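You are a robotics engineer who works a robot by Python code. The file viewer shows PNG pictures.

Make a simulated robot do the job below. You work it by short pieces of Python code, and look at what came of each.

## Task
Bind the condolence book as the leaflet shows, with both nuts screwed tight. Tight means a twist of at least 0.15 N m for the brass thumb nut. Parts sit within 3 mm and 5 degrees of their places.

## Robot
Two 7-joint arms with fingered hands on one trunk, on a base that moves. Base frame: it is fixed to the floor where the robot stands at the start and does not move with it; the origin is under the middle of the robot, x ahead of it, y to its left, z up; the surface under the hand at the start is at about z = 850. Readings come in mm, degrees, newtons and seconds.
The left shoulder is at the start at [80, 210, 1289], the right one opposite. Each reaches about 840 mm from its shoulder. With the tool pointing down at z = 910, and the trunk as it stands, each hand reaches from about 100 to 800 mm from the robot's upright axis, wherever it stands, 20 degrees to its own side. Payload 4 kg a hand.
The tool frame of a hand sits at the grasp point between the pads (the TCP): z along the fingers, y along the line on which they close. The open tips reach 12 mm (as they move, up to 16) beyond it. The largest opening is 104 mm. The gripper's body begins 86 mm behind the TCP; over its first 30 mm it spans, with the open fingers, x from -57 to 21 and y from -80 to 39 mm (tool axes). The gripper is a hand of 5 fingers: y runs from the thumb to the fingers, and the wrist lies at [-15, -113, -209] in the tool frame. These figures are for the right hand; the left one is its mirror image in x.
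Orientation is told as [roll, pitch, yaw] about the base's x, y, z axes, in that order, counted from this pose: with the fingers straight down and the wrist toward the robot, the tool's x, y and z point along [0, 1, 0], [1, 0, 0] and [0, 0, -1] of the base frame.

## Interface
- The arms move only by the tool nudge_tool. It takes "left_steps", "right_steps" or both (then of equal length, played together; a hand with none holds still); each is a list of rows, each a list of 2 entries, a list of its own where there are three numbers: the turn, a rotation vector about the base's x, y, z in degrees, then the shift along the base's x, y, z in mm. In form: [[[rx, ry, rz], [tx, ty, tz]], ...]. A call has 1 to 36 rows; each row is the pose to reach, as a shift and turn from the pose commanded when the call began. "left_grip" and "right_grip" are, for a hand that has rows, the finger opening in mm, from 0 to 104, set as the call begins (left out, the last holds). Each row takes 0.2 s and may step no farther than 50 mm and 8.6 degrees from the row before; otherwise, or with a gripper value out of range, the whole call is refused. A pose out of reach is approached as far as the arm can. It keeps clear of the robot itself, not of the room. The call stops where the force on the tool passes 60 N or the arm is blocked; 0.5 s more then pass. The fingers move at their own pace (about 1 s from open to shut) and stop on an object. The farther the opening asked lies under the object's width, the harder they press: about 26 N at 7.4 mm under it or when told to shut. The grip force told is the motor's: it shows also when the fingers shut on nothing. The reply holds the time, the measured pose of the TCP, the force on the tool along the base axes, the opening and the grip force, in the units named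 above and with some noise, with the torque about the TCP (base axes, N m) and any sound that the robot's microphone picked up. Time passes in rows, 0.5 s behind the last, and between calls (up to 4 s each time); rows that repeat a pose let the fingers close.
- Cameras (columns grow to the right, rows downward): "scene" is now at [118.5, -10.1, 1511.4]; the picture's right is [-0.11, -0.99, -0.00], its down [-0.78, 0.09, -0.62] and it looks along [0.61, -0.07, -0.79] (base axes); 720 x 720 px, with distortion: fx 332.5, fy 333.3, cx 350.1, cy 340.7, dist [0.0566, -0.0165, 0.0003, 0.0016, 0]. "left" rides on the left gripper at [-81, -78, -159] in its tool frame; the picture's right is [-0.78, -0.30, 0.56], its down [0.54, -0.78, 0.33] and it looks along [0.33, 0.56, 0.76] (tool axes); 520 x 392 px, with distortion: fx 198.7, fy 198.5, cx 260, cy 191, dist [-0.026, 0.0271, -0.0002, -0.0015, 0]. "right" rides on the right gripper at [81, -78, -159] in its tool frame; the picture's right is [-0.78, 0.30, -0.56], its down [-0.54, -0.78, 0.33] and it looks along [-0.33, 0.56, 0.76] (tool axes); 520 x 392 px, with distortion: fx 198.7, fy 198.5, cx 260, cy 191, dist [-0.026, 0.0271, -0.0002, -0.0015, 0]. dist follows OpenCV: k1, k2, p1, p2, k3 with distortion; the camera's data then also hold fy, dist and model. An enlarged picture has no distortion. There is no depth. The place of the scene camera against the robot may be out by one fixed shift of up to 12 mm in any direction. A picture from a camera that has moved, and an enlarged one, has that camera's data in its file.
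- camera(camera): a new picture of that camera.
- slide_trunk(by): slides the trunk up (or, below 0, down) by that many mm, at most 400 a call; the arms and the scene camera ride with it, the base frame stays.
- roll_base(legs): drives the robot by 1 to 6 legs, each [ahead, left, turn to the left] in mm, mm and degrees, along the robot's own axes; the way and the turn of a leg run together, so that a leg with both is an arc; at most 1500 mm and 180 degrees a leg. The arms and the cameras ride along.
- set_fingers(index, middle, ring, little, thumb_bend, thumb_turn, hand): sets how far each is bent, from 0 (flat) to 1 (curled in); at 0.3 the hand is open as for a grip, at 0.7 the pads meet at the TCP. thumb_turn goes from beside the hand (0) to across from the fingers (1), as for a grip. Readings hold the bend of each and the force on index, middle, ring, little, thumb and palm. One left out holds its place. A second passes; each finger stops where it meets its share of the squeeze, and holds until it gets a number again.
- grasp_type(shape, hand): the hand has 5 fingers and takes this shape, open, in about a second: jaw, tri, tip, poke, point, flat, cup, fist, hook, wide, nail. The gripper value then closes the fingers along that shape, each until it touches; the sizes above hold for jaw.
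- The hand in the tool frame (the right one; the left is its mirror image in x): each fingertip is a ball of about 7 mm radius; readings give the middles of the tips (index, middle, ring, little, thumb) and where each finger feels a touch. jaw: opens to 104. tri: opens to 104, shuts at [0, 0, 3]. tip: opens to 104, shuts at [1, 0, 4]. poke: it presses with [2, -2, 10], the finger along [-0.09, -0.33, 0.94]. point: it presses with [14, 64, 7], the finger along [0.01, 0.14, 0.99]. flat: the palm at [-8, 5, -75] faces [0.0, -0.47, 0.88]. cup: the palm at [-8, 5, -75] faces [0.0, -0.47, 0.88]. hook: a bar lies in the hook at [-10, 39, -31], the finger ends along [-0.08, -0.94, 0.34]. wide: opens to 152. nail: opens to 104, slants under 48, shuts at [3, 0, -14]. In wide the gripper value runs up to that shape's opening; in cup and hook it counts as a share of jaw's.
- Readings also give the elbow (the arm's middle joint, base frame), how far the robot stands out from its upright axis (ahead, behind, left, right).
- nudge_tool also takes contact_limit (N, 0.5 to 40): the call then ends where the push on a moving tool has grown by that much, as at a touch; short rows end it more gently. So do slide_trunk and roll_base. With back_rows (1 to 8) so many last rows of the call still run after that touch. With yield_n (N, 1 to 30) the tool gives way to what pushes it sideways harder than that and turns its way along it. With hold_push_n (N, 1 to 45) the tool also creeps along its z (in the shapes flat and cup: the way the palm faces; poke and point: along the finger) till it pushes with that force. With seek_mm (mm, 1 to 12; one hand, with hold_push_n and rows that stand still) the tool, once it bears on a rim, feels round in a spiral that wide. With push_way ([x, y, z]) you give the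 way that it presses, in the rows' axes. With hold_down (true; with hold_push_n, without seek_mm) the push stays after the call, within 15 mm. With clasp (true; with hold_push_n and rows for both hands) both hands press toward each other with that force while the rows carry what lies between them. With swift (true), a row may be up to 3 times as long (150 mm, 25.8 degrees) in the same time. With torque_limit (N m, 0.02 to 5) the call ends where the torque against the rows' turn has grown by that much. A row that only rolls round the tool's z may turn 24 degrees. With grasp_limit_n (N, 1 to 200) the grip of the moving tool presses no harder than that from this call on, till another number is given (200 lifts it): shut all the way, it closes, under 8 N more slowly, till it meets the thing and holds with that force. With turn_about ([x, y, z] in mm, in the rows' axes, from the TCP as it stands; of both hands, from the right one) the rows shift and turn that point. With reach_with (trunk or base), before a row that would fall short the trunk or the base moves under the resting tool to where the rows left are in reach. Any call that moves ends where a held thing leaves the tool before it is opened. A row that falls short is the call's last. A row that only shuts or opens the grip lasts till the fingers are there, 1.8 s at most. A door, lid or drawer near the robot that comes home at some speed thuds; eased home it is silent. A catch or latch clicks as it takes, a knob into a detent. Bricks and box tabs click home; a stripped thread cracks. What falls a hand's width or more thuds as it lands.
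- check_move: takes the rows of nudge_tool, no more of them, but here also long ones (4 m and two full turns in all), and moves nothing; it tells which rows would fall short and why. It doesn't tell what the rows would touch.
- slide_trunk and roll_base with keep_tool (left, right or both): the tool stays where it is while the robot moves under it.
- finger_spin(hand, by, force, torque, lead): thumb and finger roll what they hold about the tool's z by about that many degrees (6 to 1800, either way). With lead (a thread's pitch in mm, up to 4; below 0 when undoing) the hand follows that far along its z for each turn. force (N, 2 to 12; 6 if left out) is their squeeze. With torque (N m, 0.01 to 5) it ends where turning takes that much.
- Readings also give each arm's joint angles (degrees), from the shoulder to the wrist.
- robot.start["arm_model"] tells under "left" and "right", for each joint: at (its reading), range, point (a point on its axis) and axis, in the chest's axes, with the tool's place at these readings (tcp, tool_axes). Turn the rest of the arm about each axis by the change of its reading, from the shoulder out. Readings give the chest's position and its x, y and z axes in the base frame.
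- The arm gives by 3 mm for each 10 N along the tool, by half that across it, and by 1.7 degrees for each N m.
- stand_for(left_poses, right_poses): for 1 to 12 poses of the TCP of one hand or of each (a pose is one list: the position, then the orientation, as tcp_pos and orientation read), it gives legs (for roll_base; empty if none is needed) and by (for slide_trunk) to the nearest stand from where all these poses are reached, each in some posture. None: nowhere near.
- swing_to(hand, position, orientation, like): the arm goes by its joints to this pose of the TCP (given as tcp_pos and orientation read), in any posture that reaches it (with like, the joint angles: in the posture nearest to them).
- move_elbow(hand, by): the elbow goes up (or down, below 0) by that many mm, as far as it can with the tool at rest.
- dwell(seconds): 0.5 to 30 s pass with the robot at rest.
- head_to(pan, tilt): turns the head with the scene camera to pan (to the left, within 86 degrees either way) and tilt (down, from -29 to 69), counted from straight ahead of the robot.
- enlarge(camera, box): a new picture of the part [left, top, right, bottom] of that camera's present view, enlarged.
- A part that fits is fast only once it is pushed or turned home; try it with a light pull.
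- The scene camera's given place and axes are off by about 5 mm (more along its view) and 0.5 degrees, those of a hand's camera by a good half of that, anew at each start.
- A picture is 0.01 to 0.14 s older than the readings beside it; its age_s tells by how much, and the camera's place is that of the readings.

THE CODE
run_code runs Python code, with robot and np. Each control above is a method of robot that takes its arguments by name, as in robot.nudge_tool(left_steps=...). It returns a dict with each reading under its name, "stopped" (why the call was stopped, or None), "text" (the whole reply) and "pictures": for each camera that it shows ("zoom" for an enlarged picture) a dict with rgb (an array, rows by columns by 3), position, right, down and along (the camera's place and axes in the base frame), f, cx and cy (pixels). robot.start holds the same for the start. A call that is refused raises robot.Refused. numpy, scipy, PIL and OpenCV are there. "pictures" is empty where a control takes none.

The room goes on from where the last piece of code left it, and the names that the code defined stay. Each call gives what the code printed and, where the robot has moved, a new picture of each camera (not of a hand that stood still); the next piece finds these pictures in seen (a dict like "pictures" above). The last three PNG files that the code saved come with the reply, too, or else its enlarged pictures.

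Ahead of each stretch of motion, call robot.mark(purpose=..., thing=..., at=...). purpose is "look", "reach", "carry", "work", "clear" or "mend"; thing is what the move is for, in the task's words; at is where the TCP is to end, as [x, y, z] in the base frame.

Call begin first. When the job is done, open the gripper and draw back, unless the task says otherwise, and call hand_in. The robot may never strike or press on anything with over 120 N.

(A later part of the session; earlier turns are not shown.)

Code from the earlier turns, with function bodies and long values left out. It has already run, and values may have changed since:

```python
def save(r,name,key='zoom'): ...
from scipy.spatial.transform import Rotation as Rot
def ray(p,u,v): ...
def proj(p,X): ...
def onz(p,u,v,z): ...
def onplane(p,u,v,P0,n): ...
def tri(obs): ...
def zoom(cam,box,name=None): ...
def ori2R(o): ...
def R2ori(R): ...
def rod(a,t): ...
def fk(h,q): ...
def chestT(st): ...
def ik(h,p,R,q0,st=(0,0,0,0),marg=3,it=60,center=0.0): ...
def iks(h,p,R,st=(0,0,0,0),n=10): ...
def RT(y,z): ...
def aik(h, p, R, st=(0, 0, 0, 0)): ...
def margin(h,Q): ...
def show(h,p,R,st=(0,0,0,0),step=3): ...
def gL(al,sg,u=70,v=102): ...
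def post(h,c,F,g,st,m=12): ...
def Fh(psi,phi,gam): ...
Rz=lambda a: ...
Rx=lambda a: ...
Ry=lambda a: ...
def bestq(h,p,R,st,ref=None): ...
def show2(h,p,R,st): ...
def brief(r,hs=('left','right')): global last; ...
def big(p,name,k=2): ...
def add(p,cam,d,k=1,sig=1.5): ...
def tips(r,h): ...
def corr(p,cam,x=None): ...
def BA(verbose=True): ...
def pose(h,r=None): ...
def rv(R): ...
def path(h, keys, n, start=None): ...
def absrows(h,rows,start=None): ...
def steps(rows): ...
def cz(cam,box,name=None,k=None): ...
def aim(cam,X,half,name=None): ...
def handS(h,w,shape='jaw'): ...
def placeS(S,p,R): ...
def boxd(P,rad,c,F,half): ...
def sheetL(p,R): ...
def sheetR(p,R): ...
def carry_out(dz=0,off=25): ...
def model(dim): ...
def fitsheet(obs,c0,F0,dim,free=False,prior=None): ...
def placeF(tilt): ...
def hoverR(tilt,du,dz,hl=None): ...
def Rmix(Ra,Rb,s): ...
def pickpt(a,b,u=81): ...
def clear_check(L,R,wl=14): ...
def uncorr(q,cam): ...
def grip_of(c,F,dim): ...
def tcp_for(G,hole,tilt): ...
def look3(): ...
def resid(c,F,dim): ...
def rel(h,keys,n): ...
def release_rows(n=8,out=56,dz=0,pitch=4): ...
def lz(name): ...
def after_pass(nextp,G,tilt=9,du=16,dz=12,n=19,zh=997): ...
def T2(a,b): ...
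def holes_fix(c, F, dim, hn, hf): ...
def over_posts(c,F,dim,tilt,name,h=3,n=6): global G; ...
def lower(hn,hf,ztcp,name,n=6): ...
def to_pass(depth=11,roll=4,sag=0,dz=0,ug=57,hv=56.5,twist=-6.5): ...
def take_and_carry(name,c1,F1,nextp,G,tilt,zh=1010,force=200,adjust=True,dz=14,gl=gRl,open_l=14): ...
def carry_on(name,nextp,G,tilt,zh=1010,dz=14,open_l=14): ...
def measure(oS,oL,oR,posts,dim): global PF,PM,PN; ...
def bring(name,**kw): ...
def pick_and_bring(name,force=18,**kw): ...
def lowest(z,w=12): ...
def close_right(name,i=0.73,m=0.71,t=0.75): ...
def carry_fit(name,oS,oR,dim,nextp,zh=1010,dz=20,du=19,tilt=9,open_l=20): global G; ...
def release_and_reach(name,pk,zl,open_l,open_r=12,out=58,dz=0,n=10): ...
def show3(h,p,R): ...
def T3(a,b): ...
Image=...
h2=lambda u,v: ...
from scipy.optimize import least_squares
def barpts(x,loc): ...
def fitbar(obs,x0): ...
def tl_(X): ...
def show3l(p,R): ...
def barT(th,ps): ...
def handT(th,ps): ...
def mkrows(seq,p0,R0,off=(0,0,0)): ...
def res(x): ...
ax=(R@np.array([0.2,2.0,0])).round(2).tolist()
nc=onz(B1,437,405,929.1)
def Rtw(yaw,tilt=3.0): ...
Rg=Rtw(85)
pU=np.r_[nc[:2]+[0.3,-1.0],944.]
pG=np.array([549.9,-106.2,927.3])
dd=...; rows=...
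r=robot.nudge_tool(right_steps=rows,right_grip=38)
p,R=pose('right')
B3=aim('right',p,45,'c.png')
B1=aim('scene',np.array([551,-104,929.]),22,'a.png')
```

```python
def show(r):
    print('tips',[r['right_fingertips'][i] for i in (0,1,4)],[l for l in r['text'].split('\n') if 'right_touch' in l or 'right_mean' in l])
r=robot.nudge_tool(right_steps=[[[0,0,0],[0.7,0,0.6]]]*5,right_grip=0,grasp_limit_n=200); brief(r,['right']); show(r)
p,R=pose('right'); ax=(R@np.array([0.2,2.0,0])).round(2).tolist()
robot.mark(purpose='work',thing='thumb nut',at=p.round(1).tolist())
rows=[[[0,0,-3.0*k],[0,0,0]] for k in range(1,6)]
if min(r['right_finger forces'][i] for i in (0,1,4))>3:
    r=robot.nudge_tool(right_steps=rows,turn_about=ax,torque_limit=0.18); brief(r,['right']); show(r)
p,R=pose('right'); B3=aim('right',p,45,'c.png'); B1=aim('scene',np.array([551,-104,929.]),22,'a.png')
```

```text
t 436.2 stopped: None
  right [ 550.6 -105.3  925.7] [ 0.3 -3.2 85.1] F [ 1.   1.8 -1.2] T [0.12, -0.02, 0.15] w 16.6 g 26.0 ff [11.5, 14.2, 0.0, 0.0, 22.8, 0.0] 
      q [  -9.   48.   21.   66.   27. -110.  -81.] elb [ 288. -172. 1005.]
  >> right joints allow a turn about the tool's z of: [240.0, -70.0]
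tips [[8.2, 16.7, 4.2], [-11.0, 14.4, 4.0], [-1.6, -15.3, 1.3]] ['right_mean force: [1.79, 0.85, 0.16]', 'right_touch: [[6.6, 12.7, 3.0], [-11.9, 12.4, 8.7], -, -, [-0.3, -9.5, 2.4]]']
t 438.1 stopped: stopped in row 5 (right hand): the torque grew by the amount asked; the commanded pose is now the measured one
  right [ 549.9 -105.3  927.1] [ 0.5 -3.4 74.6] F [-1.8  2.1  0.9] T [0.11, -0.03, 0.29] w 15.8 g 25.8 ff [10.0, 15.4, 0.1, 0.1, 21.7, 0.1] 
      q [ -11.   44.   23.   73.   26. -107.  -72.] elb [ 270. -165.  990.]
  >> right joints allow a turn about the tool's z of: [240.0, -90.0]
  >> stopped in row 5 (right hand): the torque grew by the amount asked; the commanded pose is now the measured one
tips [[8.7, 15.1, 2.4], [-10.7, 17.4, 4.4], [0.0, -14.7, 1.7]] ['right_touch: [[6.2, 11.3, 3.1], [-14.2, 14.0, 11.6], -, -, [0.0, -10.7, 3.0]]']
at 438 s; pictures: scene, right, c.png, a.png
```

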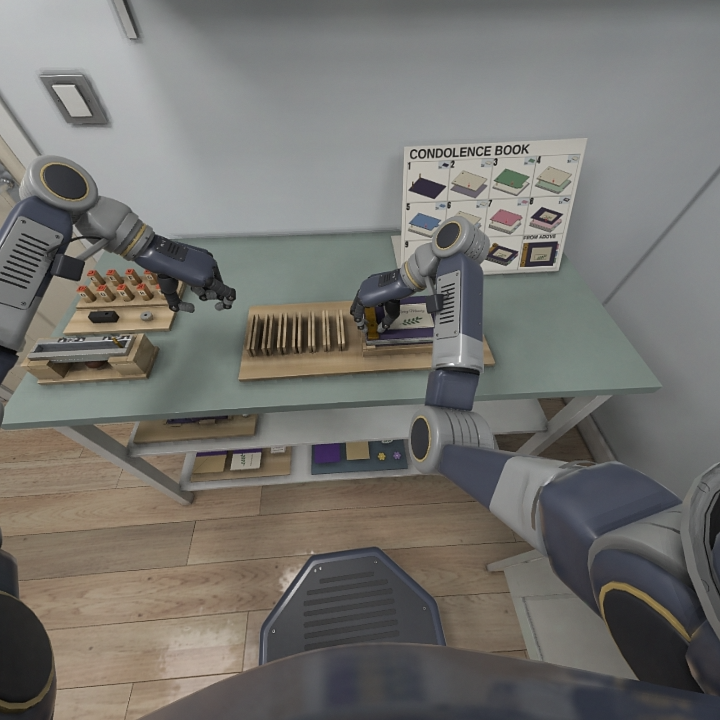

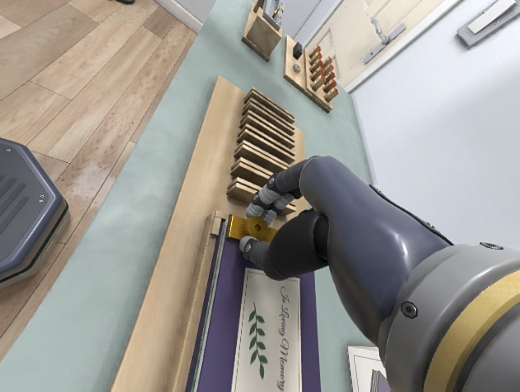

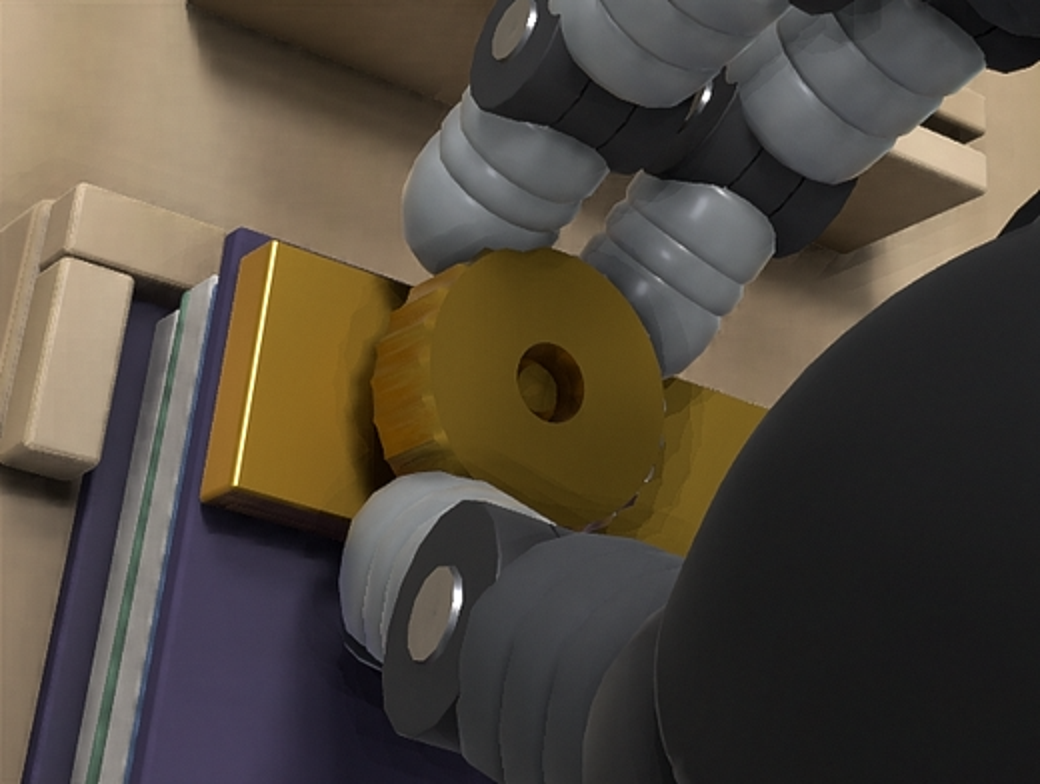

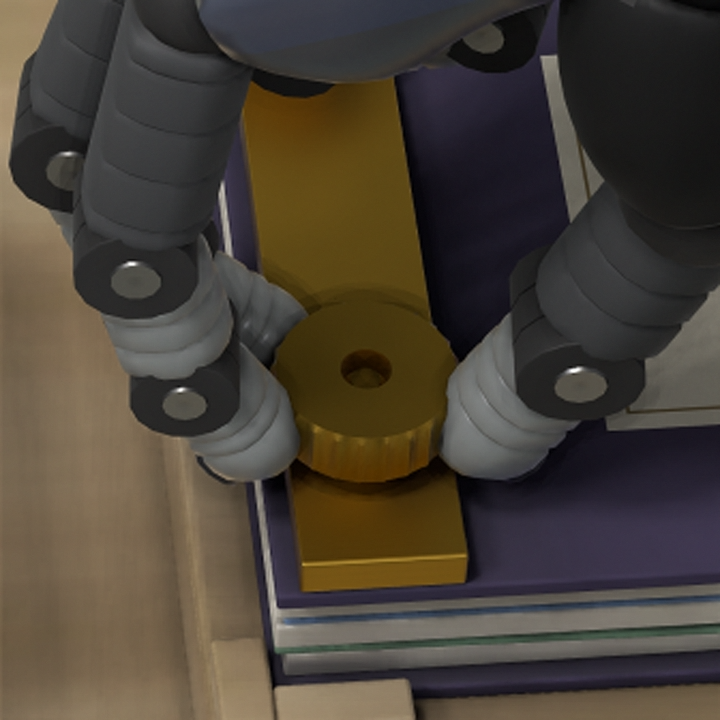

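```python
p,R=pose('right'); nc=onz(B1,366,369,929.1); print(nc)
Rg=Rtw(83,4.5); pG=np.array([550.7,-105.9,929.0])
rows=path('right',[(1,p,R),(4,pG,Rg)],4)
ck_=robot.check_move(right_steps=rows)['text']; print(ck_)
robot.mark(purpose='mend',thing='thumb nut',at=pG.tolist())
r=robot.nudge_tool(right_steps=rows,right_grip=33); brief(r,['right']); show(r)
p,R=pose('right'); B3=aim('right',p,45,'c.png'); B1=aim('scene',np.array([551,-104,929.]),22,'a.png')
```

```text
[ 551.5 -104.1  929.1]
every row is in reach
right fingertips at the last pose, as now bent (base frame): [[544.0, -90.0, 927.0], [566.0, -90.0, 925.0], [575.0, -118.0, 993.0], [586.0, -122.0, 998.0], [550.0, -121.0, 926.0]]
t 444.1 stopped: None
  right [ 550.6 -105.9  928.9] [-0.1 -4.5 82.3] F [ 0.3 -0.2  0.4] T [0.0, 0.04, 0.02] w 34.0 g 0.1 ff [0.0, 0.0, 0.1, 0.0, 0.1, 0.0] 
      q [  -9.   46.   22.   69.   28. -110.  -79.] elb [ 280. -169. 1001.]
  >> right joints allow a turn about the tool's z of: [250.0, -100.0]
tips [[8.7, 24.7, 3.8], [-8.9, 24.4, 3.7], [-0.2, -25.4, 3.7]] []
at 444 s; pictures: scene, right, c.png, a.png
```

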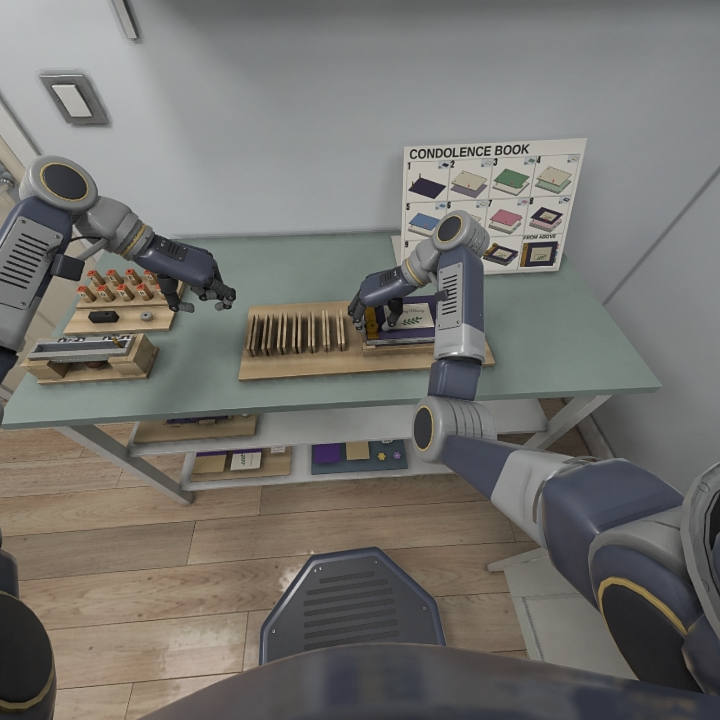

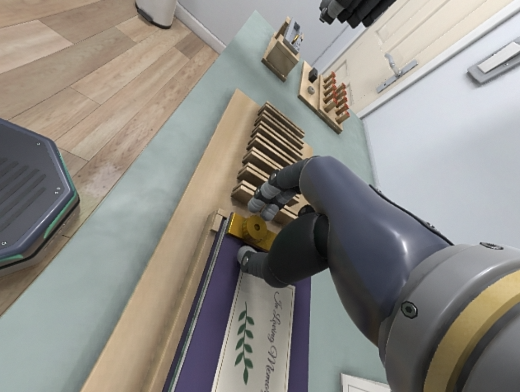

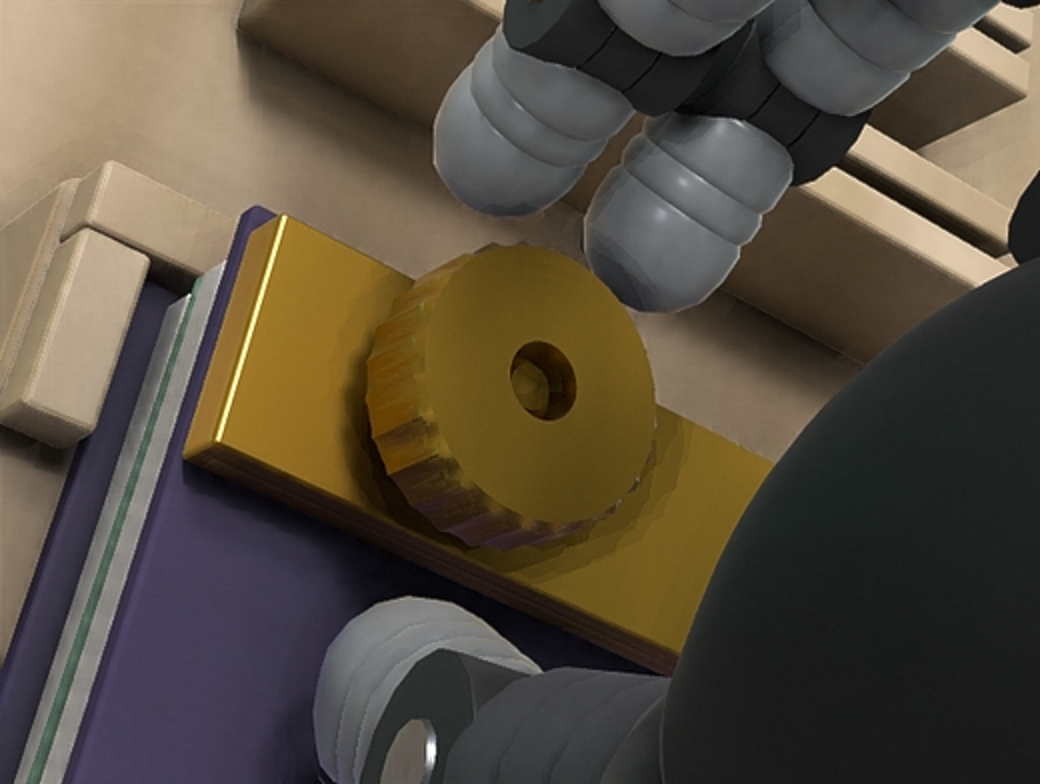

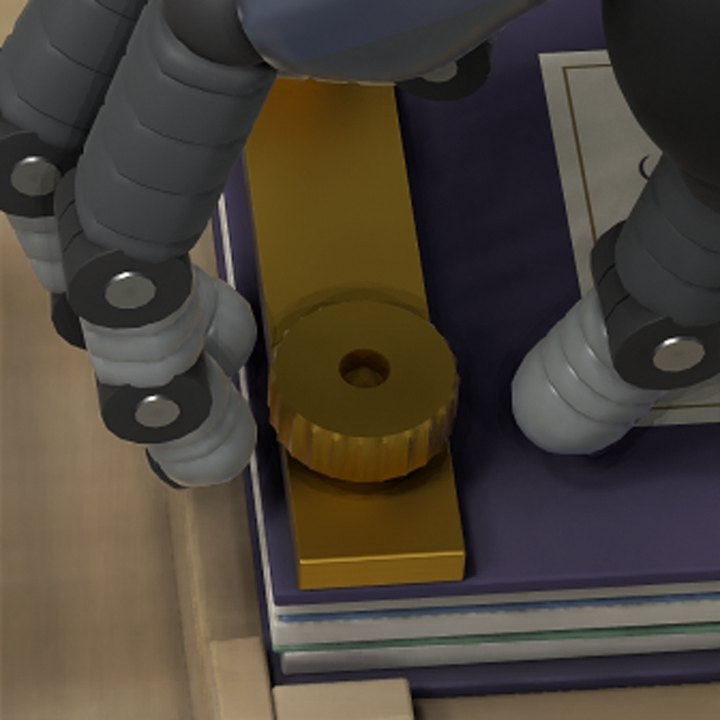

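```python
robot.mark(purpose='reach',thing='thumb nut',at=[550.6,-105.9,928.2])
r=robot.nudge_tool(right_steps=[[[0,0,0],[0,0,-0.6]]]*5,right_grip=0,grasp_limit_n=24); brief(r,['right']); show(r)
tch=r['right_touch']; print(tch)
ok=all(t is not None and not isinstance(t,str) and t[2]<6.5 for t in (tch[0],tch[1],tch[4])) and abs(r['right_torque'][2])<0.08
if ok:
    p,R=pose('right'); ax=(R@np.array([0.2,2.0,0])).round(2).tolist()
    robot.mark(purpose='work',thing='thumb nut',at=p.round(1).tolist())
    rows=[[[0,0,-3.0*k],[0,0,0]] for k in range(1,9)]
    r=robot.nudge_tool(right_steps=rows,turn_about=ax,torque_limit=0.18); brief(r,['right']); show(r)
p,R=pose('right'); B3=aim('right',p,45,'c.png'); B1=aim('scene',np.array([551,-104,929.]),22,'a.png')
```

```text
t 446.2 stopped: None
  right [ 550.8 -104.2  928.3] [-0.1 -4.4 82.2] F [-0.8  1.5  0. ] T [0.01, 0.03, 0.0] w 15.5 g 23.6 ff [13.2, 12.8, 0.0, 0.0, 22.2, 0.0] 
      q [  -9.   46.   22.   69.   28. -109.  -78.] elb [ 280. -169. 1001.]
  >> right joints allow a turn about the tool's z of: [250.0, -100.0]
tips [[9.2, 15.9, 4.0], [-8.6, 15.9, 3.8], [0.3, -15.7, 2.6]] ['right_mean force: [-0.91, 1.44, 0.23]', 'right_touch: [[6.7, 12.3, 3.2], [-6.1, 12.1, 3.0], -, -, [-0.2, -10.3, 2.7]]']
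[[6.7, 12.3, 3.2], [-6.1, 12.1, 3.0], None, None, [-0.2, -10.3, 2.7]]
t 448.1 stopped: None
  right [ 546.7 -103.7  928.7] [-0.2 -4.6 58.7] F [-2.5  2.7 -0.3] T [0.06, 0.01, 0.17] w 13.8 g 25.1 ff [14.8, 11.3, 0.1, 0.1, 22.1, 0.0] 
      q [ -15.   38.   25.   84.   23. -100.  -59.] elb [ 242. -158.  971.]
  >> right joints allow a turn about the tool's z of: [220.0, -130.0]
tips [[9.1, 13.7, 3.8], [-10.6, 16.6, 4.1], [-6.0, -14.4, 1.6]] ['right_touch: [[7.7, 9.9, 4.5], [-8.1, 13.7, 4.2], -, -, [-4.9, -10.3, 1.6]]']
at 448 s; pictures: scene, right, c.png, a.png
```

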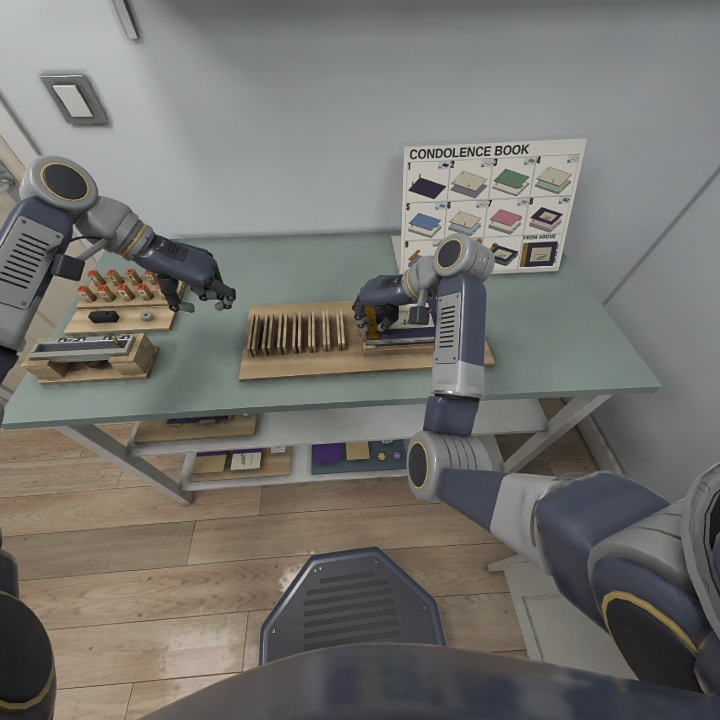

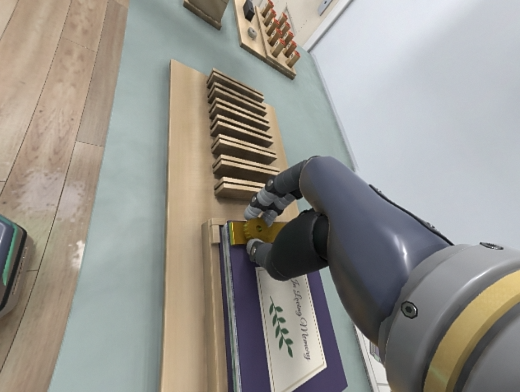

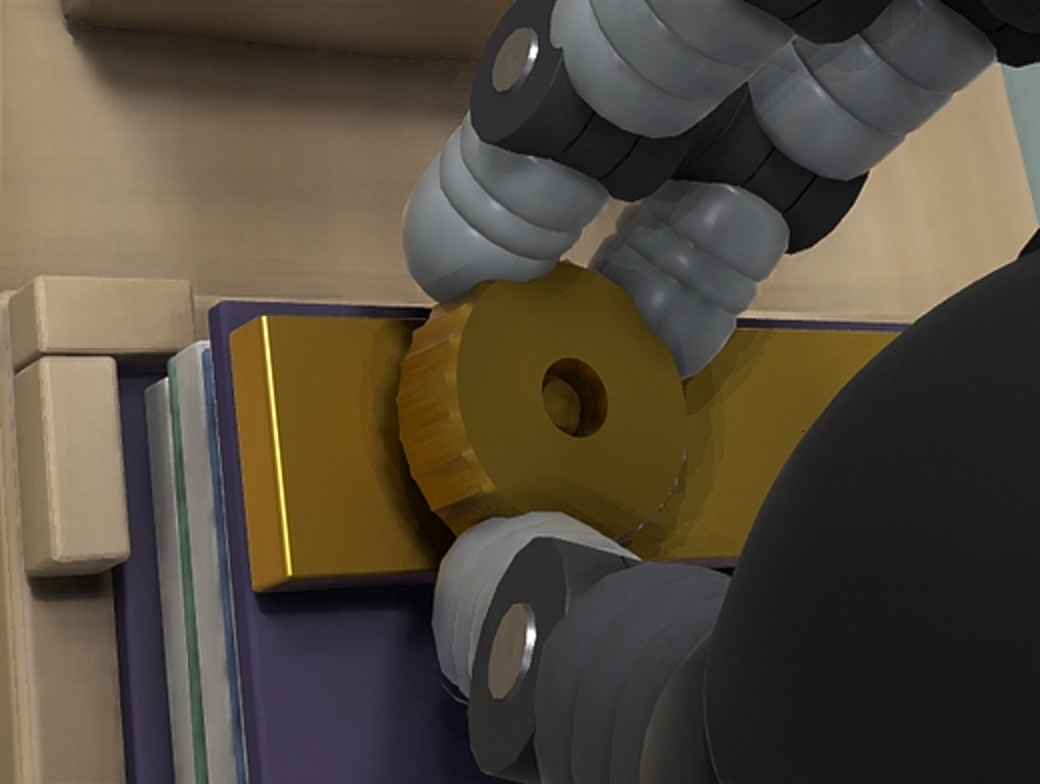

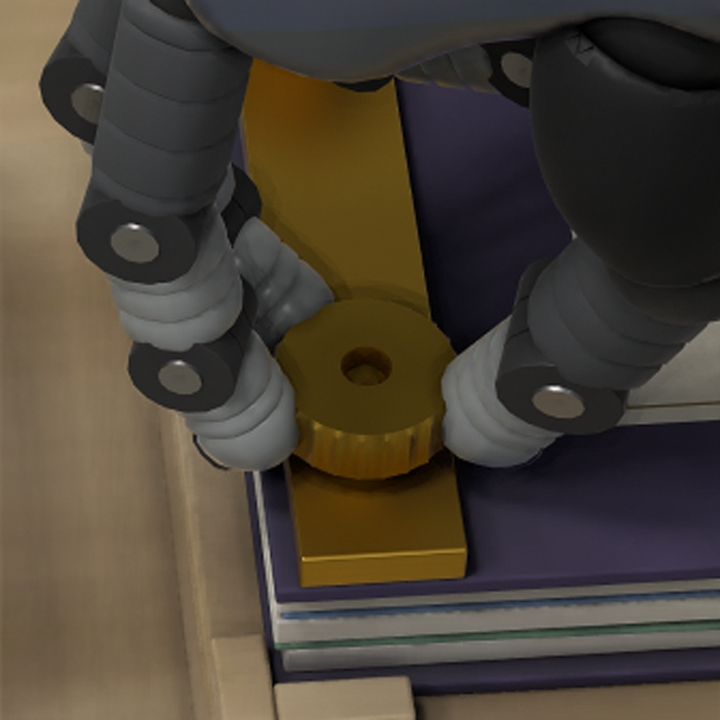

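```python
def twist_on_nut(r):
    p,R=pose('right',r); T_=np.array([r['right_touch'][i] for i in (0,1,4)],float)[:,:2]
    c=least_squares(lambda c:np.linalg.norm(T_-c,axis=1)-12.2,[0,2.]).x; o=R@np.r_[c,3]; F=np.array(r['right_contact_force'])
    print('nut centre in tool',c.round(1),'twist on nut',round(r['right_torque'][2]-(o[0]*F[1]-o[1]*F[0])/1000,3)); return c
c=twist_on_nut(last); p,R=pose('right'); ax=(R@np.r_[c,0]).round(2).tolist()
r=robot.nudge_tool(right_steps=[[[0,0,-2.5*k],[0,0,0]] for k in range(1,4)],turn_about=ax,torque_limit=0.07); brief(r,['right']); show(r); twist_on_nut(r)
p,R=pose('right'); B3=aim('right',p,45,'c.png'); B1=aim('scene',np.array([551,-104,929.]),22,'a.png')
```

```text
nut centre in tool [-2.4  2.4] twist on nut 0.158
t 449.1 stopped: None
  right [ 549.8 -104.5  928.1] [ 0.  -4.6 51.2] F [-1.5 -0.3  0. ] T [0.06, 0.02, 0.17] w 13.3 g 24.2 ff [20.5, 12.9, 0.0, 0.0, 23.7, 0.0] 
      q [-17.  36.  25.  87.  20. -96. -52.] elb [ 232. -157.  968.]
  >> right joints allow a turn about the tool's z of: [220.0, -140.0]
tips [[11.8, 13.2, 3.7], [-10.0, 15.5, 3.6], [-5.0, -14.1, 1.9]] ['right_touch: [[9.6, 10.6, 3.7], [-6.8, 11.5, 3.0], -, -, [-2.6, -9.6, 1.8]]']
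nut centre in tool [0.9 2.1] twist on nut 0.167
at 449 s; pictures: scene, right, c.png, a.png
```

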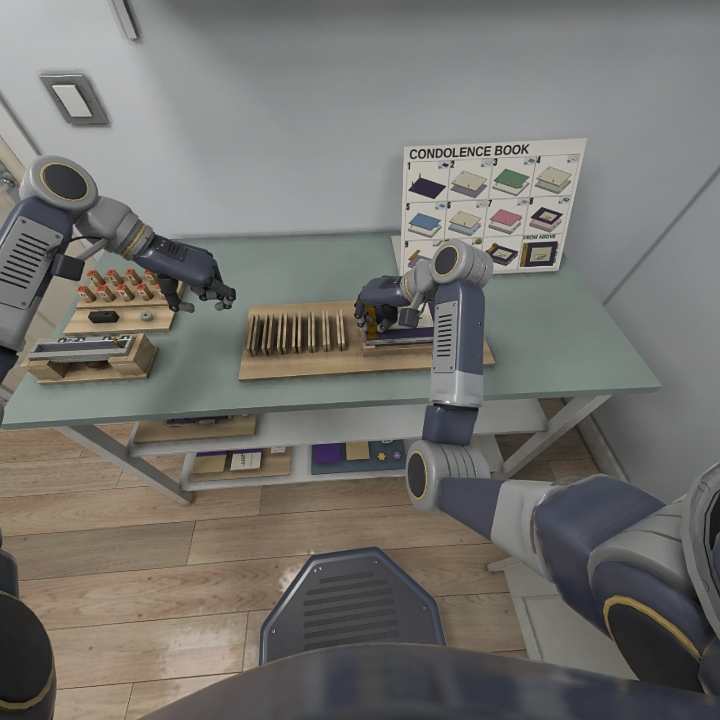

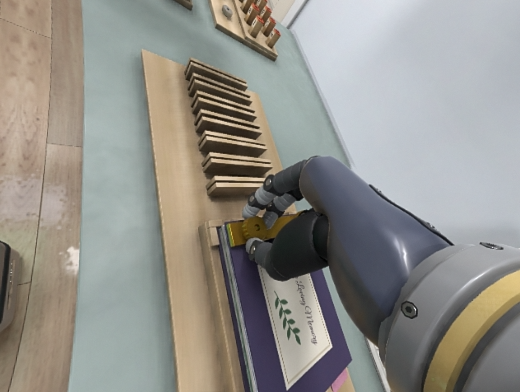

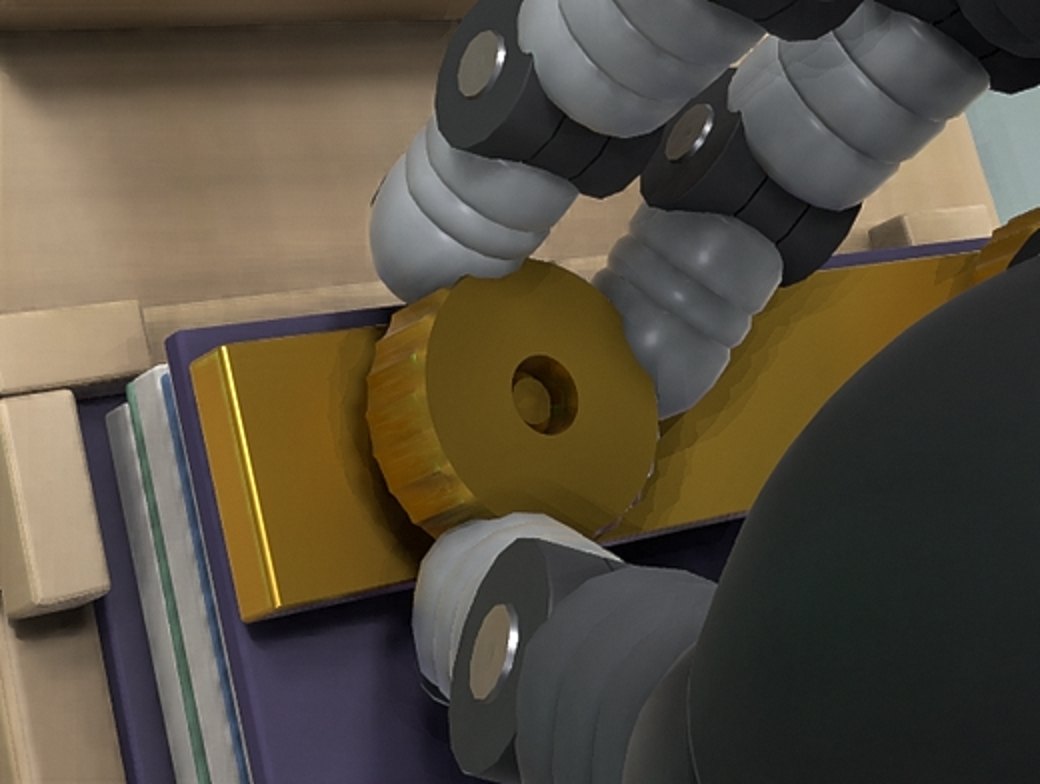

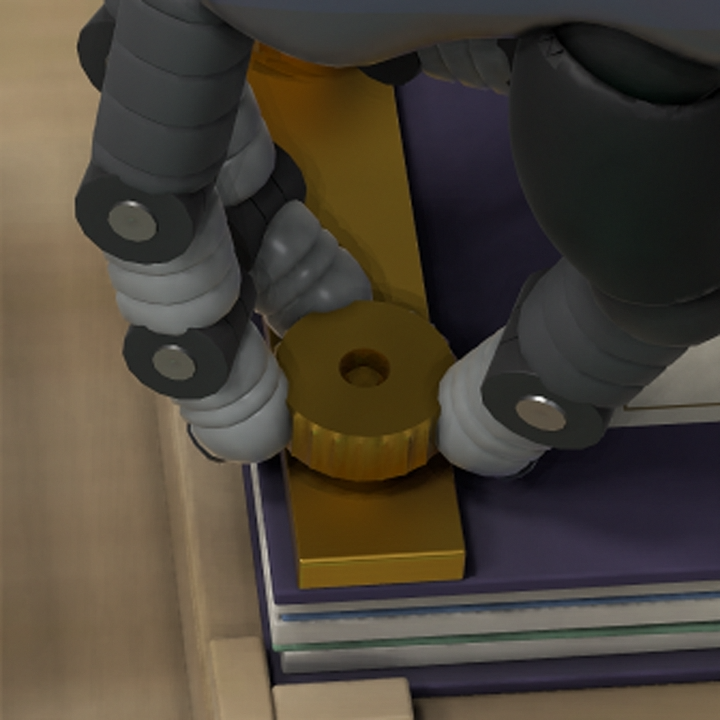

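```python
import cv2
def hole_px(P,guess,rad=26):
    im=P['rgb'].astype(float); g=im[...,1]; u0,v0=guess
    yy,xx=np.mgrid[:g.shape[0],:g.shape[1]]
    rr=np.hypot((xx-u0)/0.85,yy-v0); ring=(rr>rad)&(rr<rad+10)
    ref=np.median(g[ring]); return u0,v0
def unroll(P,uv,ztop=929.1,r=12.3):
    C_=onz(P,*uv,ztop); th=np.radians(np.arange(0,360,0.25)); zz=np.arange(0.5,-10,-0.1)
    X=np.stack([C_[0]+r*np.cos(th)[None]+0*zz[:,None],C_[1]+r*np.sin(th)[None]+0*zz[:,None],ztop+zz[:,None]+0*th[None]],-1)
    q=proj(P,X.reshape(-1,3)).reshape(len(zz),len(th),2).astype(np.float32)
    return cv2.remap(P['rgb'],q[...,0],q[...,1],cv2.INTER_CUBIC)
U_=[]; US=[]
U_.append(unroll(B3,h2(545,394))); US.append(unroll(B1,(364,368)))
def showU(L,a0=110,a1=270,name='a.png'):
    im=np.vstack([u[:,a0*4:a1*4] for u in L]).astype(float); im=np.clip(im*1.6,0,255).astype(np.uint8).copy()
    for a in range(a0,a1,15): im[:,(a-a0)*4][::6]=[255,255,255]
    Image.fromarray(im).resize((im.shape[1]*2,im.shape[0]*2),Image.BICUBIC).save(name)
showU(U_+US)
def phase(u,a0=150,a1=210):
    g=u[20:70,a0*4:a1*4].astype(float).sum(2).mean(0); th=np.radians(np.arange(a0,a1,.25)); g=(g-np.polyval(np.polyfit(th,g,2),th))*np.hanning(len(g))
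    return [(N,round(abs(np.sum(g*np.exp(-1j*N*th)))/len(g),1),round(np.degrees(-np.angle(np.sum(g*np.exp(-1j*N*th))))/N%(360/N),1)) for N in (18,20,24,28,30,36)]
print(phase(U_[0])); print(phase(US[0]))
```

```text
[(18, np.float64(1.5), np.float64(10.3)), (20, np.float64(1.5), np.float64(9.9)), (24, np.float64(1.2), np.float64(9.2)), (28, np.float64(0.9), np.float64(8.3)), (30, np.float64(0.7), np.float64(7.6)), (36, np.float64(0.3), np.float64(6.4))]
[(18, np.float64(1.5), np.float64(11.4)), (20, np.float64(1.3), np.float64(10.6)), (24, np.float64(0.6), np.float64(9.2)), (28, np.float64(0.3), np.float64(6.1)), (30, np.float64(0.4), np.float64(5.4)), (36, np.float64(0.3), np.float64(4.9))]
at 449 s; pictures: a.png
```

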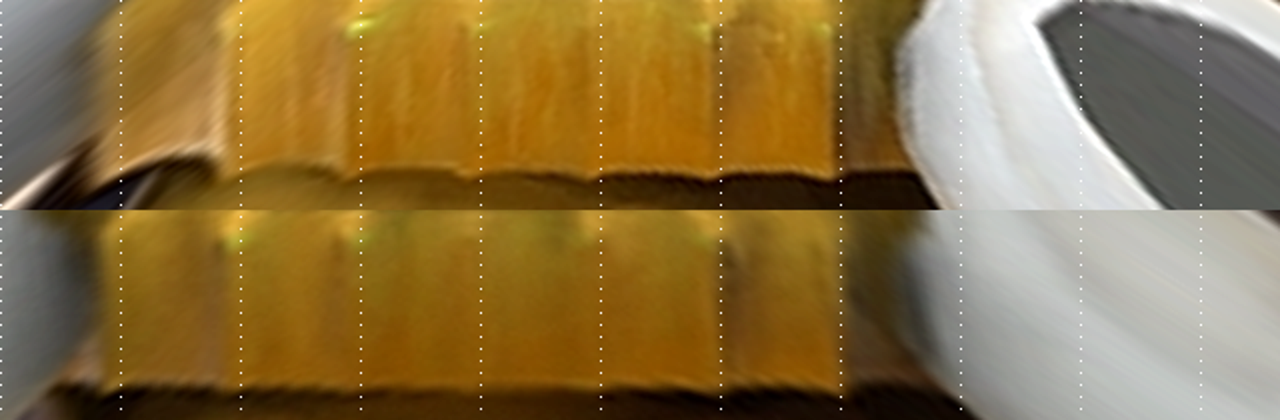

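```python
c=twist_on_nut(last); p,R=pose('right'); ax=(R@np.r_[c,0]).round(2).tolist()
r=robot.nudge_tool(right_steps=[[[0,0,-3.0*k],[0,0,0]] for k in range(1,4)],turn_about=ax,torque_limit=0.07); brief(r,['right']); show(r)
try: twist_on_nut(r)
except Exception as e: print(e)
p,R=pose('right'); B3=aim('right',p,45,'c.png'); B1=aim('scene',np.array([551,-104,929.]),22,'b.png')
```

```text
nut centre in tool [0.9 2.1] twist on nut 0.167
t 450.4 stopped: stopped in row 3 (right hand): the torque grew by the amount asked; the commanded pose is now the measured one
  right [ 551.  -106.9  928.2] [-0.2 -4.4 42.9] F [ 3.4 -2.5 -0.2] T [-0.02, 0.02, 0.14] w 11.7 g 24.3 ff [17.4, 8.3, 0.0, 0.0, 24.2, 0.1] 
      q [-19.  34.  26.  91.  16. -93. -44.] elb [ 221. -153.  958.]
  >> right joints allow a turn about the tool's z of: [210.0, -150.0]
  >> stopped in row 3 (right hand): the torque grew by the amount asked; the commanded pose is now the measured one
tips [[16.4, 10.8, 3.0], [-9.4, 13.2, 3.1], [-0.6, -14.2, 2.3]] ['right_touch: [[14.1, 9.0, 3.1], [-6.0, 10.5, 3.9], -, -, [1.0, -10.5, 2.3]]']
nut centre in tool [3.4 2.1] twist on nut 0.152
at 450 s; pictures: scene, right, c.png, b.png
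```

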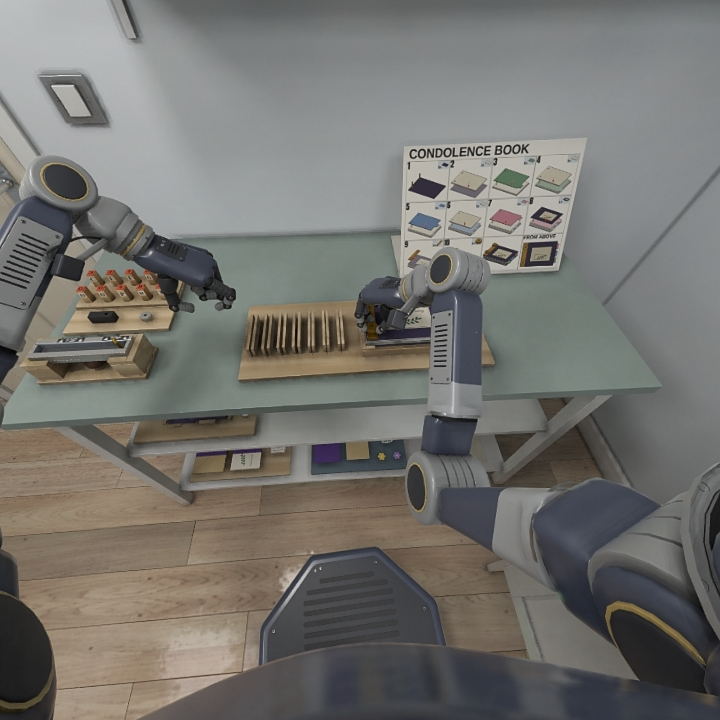

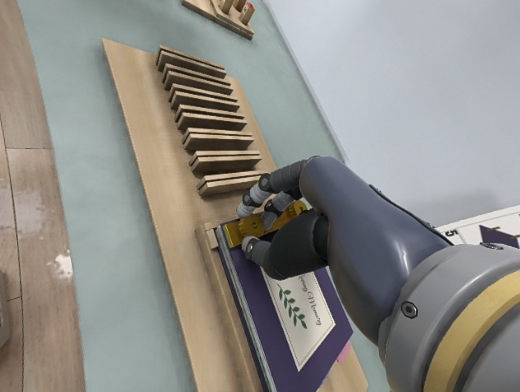

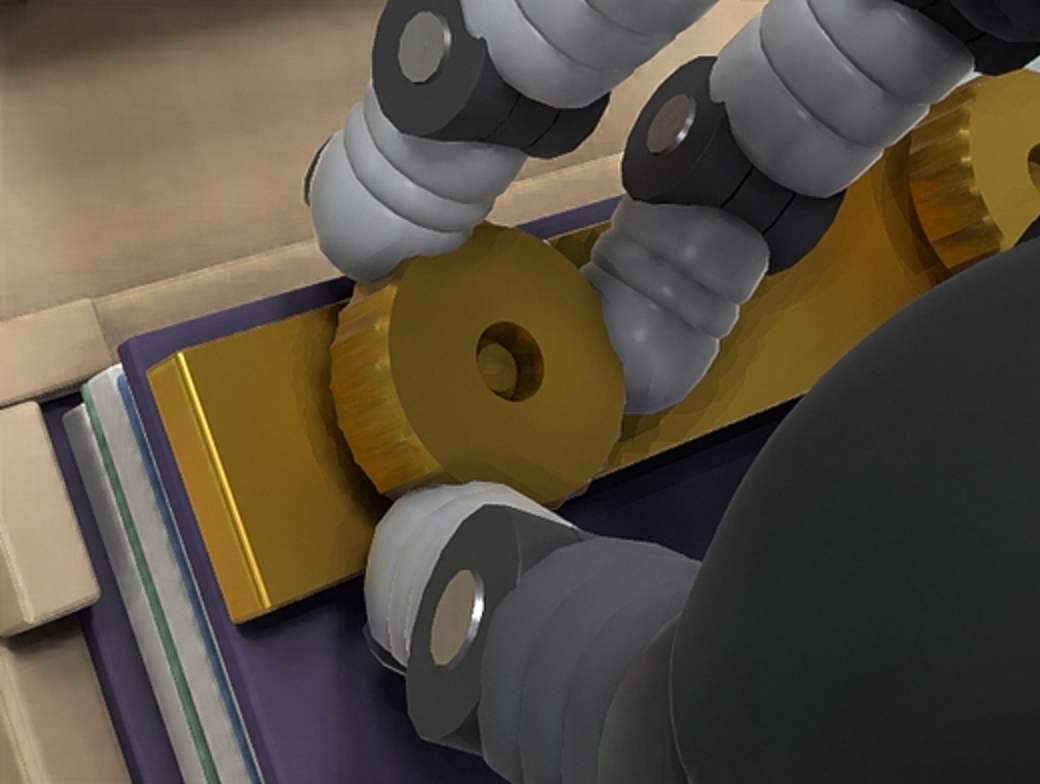

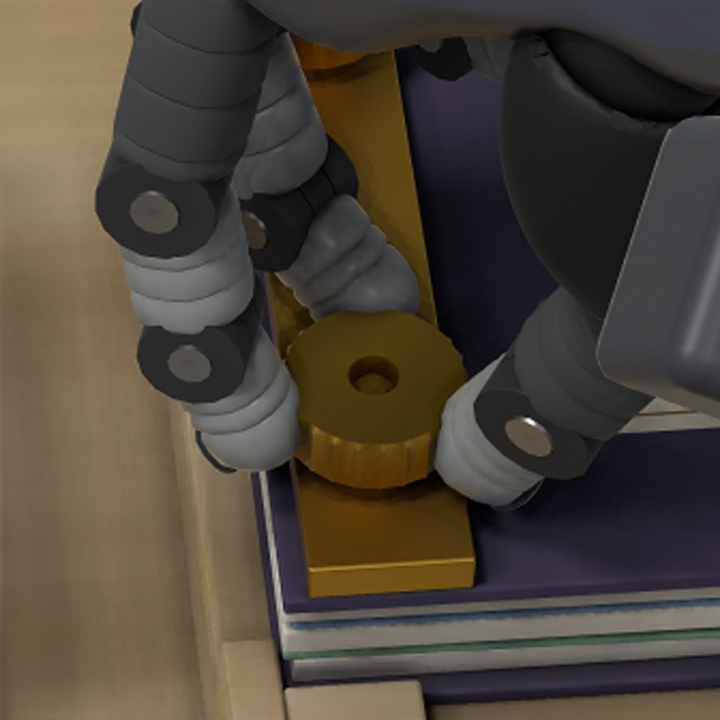

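```python
U_.append(unroll(B3,h2(510,361))); US.append(unroll(B1,(374,376)))
showU(U_+US)
```

```text
at 450 s; pictures: a.png
```

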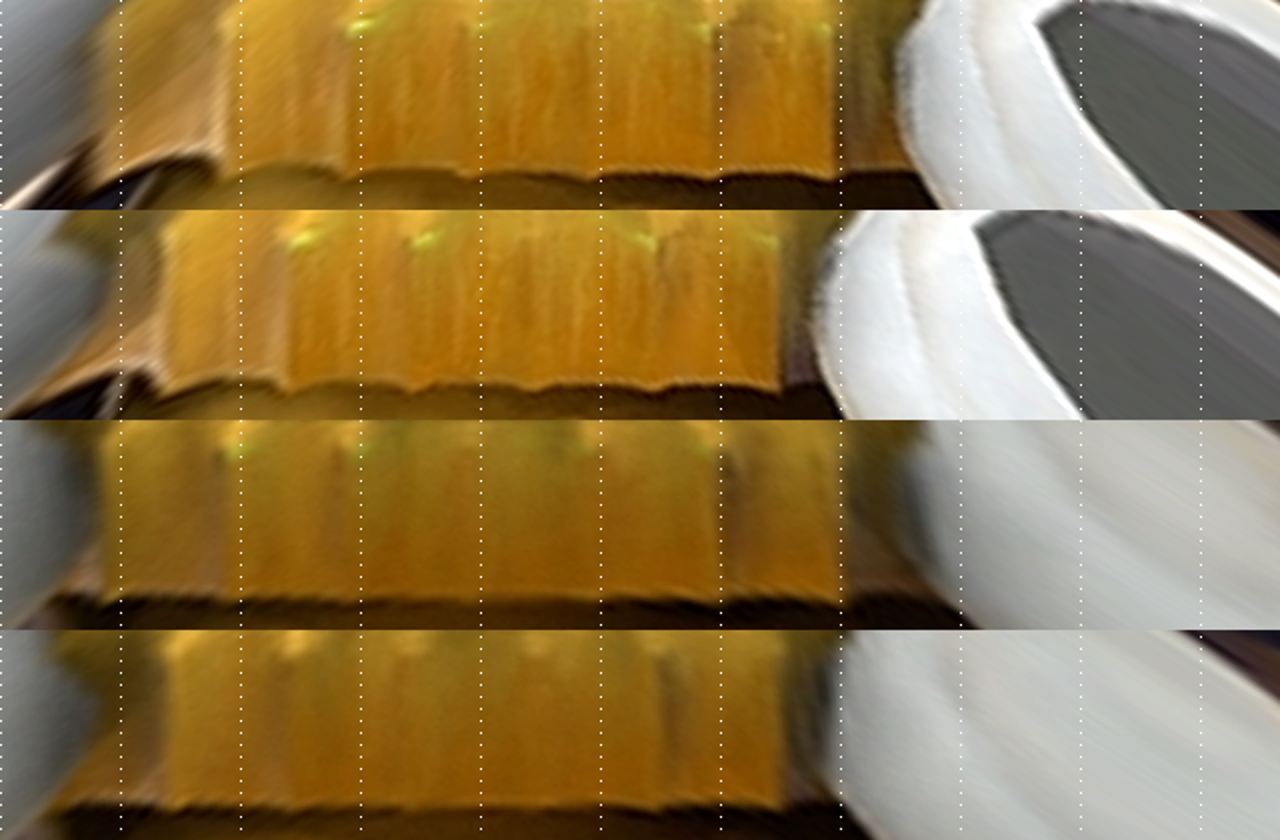

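```python
def regrip(nc,yaw=82,z=928.6,tilt=4.5):
    p,R=pose('right'); Rg=Rtw(yaw,tilt)
    pG=np.r_[nc[:2]+[-0.7,0.0]-(Rg@[0,1.8,0])[:2],z]
    n=int(np.ceil(np.linalg.norm(rv(Rg@R.T))/5.5))+1
    rows=path('right',[(1,p,R),(n+1,pG,Rg)],n+1)
    robot.mark(purpose='reach',thing='thumb nut',at=pG.round(1).tolist())
    r=robot.nudge_tool(right_steps=rows,right_grip=34); brief(r,['right']); print('aim',pG); return pG
def close_tri(pG):
    p,R=pose('right'); d=np.clip(pG-p,-2,2)*[1,1,0.6]+[0,0,-0.3]
    r=robot.nudge_tool(right_steps=[[[0,0,0],d.round(2).tolist()]]*4,right_grip=0,grasp_limit_n=25); brief(r,['right']); show(r)
    tch=r['right_touch']
    return all(t is not None and t[2]<6.5 for t in (tch[0],tch[1],tch[4])) and abs(r['right_torque'][2])<0.08
def stroke(deg,lim,step=4.0):
    c=twist_on_nut(last); p,R=pose('right'); ax=(R@np.r_[c,0]).round(2).tolist(); n=int(round(deg/step))
    robot.mark(purpose='work',thing='thumb nut',at=p.round(1).tolist())
    r=robot.nudge_tool(right_steps=[[[0,0,-step*k],[0,0,0]] for k in range(1,n+1)],turn_about=ax,torque_limit=lim); brief(r,['right']); show(r)
    try: twist_on_nut(r)
    except Exception as e: print(e)
nc=onz(B1,374,376,929.1); print(nc)
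pG=regrip(nc)
if close_tri(pG): stroke(36,0.24)
p,R=pose('right'); B3=aim('right',p,45,'c.png'); B1=aim('scene',np.array([551,-104,929.]),22,'b.png')
```

```text
[ 550.5 -103.6  929.1]
t 453.7 stopped: None
  right [ 548.1 -103.5  928.4] [ 0.2 -4.6 81.8] F [-1.2 -0.4  0.5] T [0.04, 0.02, -0.01] w 34.4 g 0.0 ff [0.1, 0.1, 0.0, 0.1, 0.0, 0.0] 
      q [  -8.   46.   20.   69.   29. -109.  -77.] elb [ 280. -173.  995.]
  >> right joints allow a turn about the tool's z of: [240.0, -110.0]
aim [ 549.5 -105.4  928.6]
t 455.0 stopped: None
  right [ 549.7 -105.4  928.2] [ 0.2 -4.6 81.8] F [-0.8  1.8 -0.9] T [0.03, -0.02, 0.01] w 14.7 g 25.0 ff [15.8, 13.3, 0.0, 0.1, 21.9, 0.0] 
      q [  -8.   46.   20.   69.   29. -109.  -77.] elb [ 283. -173.  999.]
  >> right joints allow a turn about the tool's z of: [240.0, -80.0]
tips [[8.8, 14.5, 4.8], [-9.8, 15.0, 4.9], [-0.7, -15.2, 1.8]] ['right_mean force: [-0.48, 2.21, 0.45]', 'right_touch: [[6.6, 12.8, 4.0], [-7.4, 12.0, 4.8], -, -, [0.0, -11.0, 4.1]]']
nut centre in tool [0.1 1.9] twist on nut 0.008
t 457.8 stopped: None
  right [ 549.5 -105.7  928.3] [ 0.1 -4.4 46.4] F [1.3 0.1 0.2] T [0.0, -0.02, 0.15] w 11.7 g 25.0 ff [18.4, 10.3, 0.0, 0.0, 22.8, 0.1] 
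      q [-18.  34.  25.  90.  18. -94. -47.] elb [ 222. -156.  962.]
  >> right joints allow a turn about the tool's z of: [210.0, -150.0]
tips [[12.3, 14.2, 3.2], [-10.9, 13.3, 3.7], [-3.4, -13.7, 1.6]] ['right_touch: [[8.9, 11.5, 3.5], [-8.5, 10.3, 2.5], -, -, [-1.5, -10.1, 3.5]]']
nut centre in tool [0.7 2.1] twist on nut 0.153
at 458 s; pictures: scene, right, c.png, b.png
```

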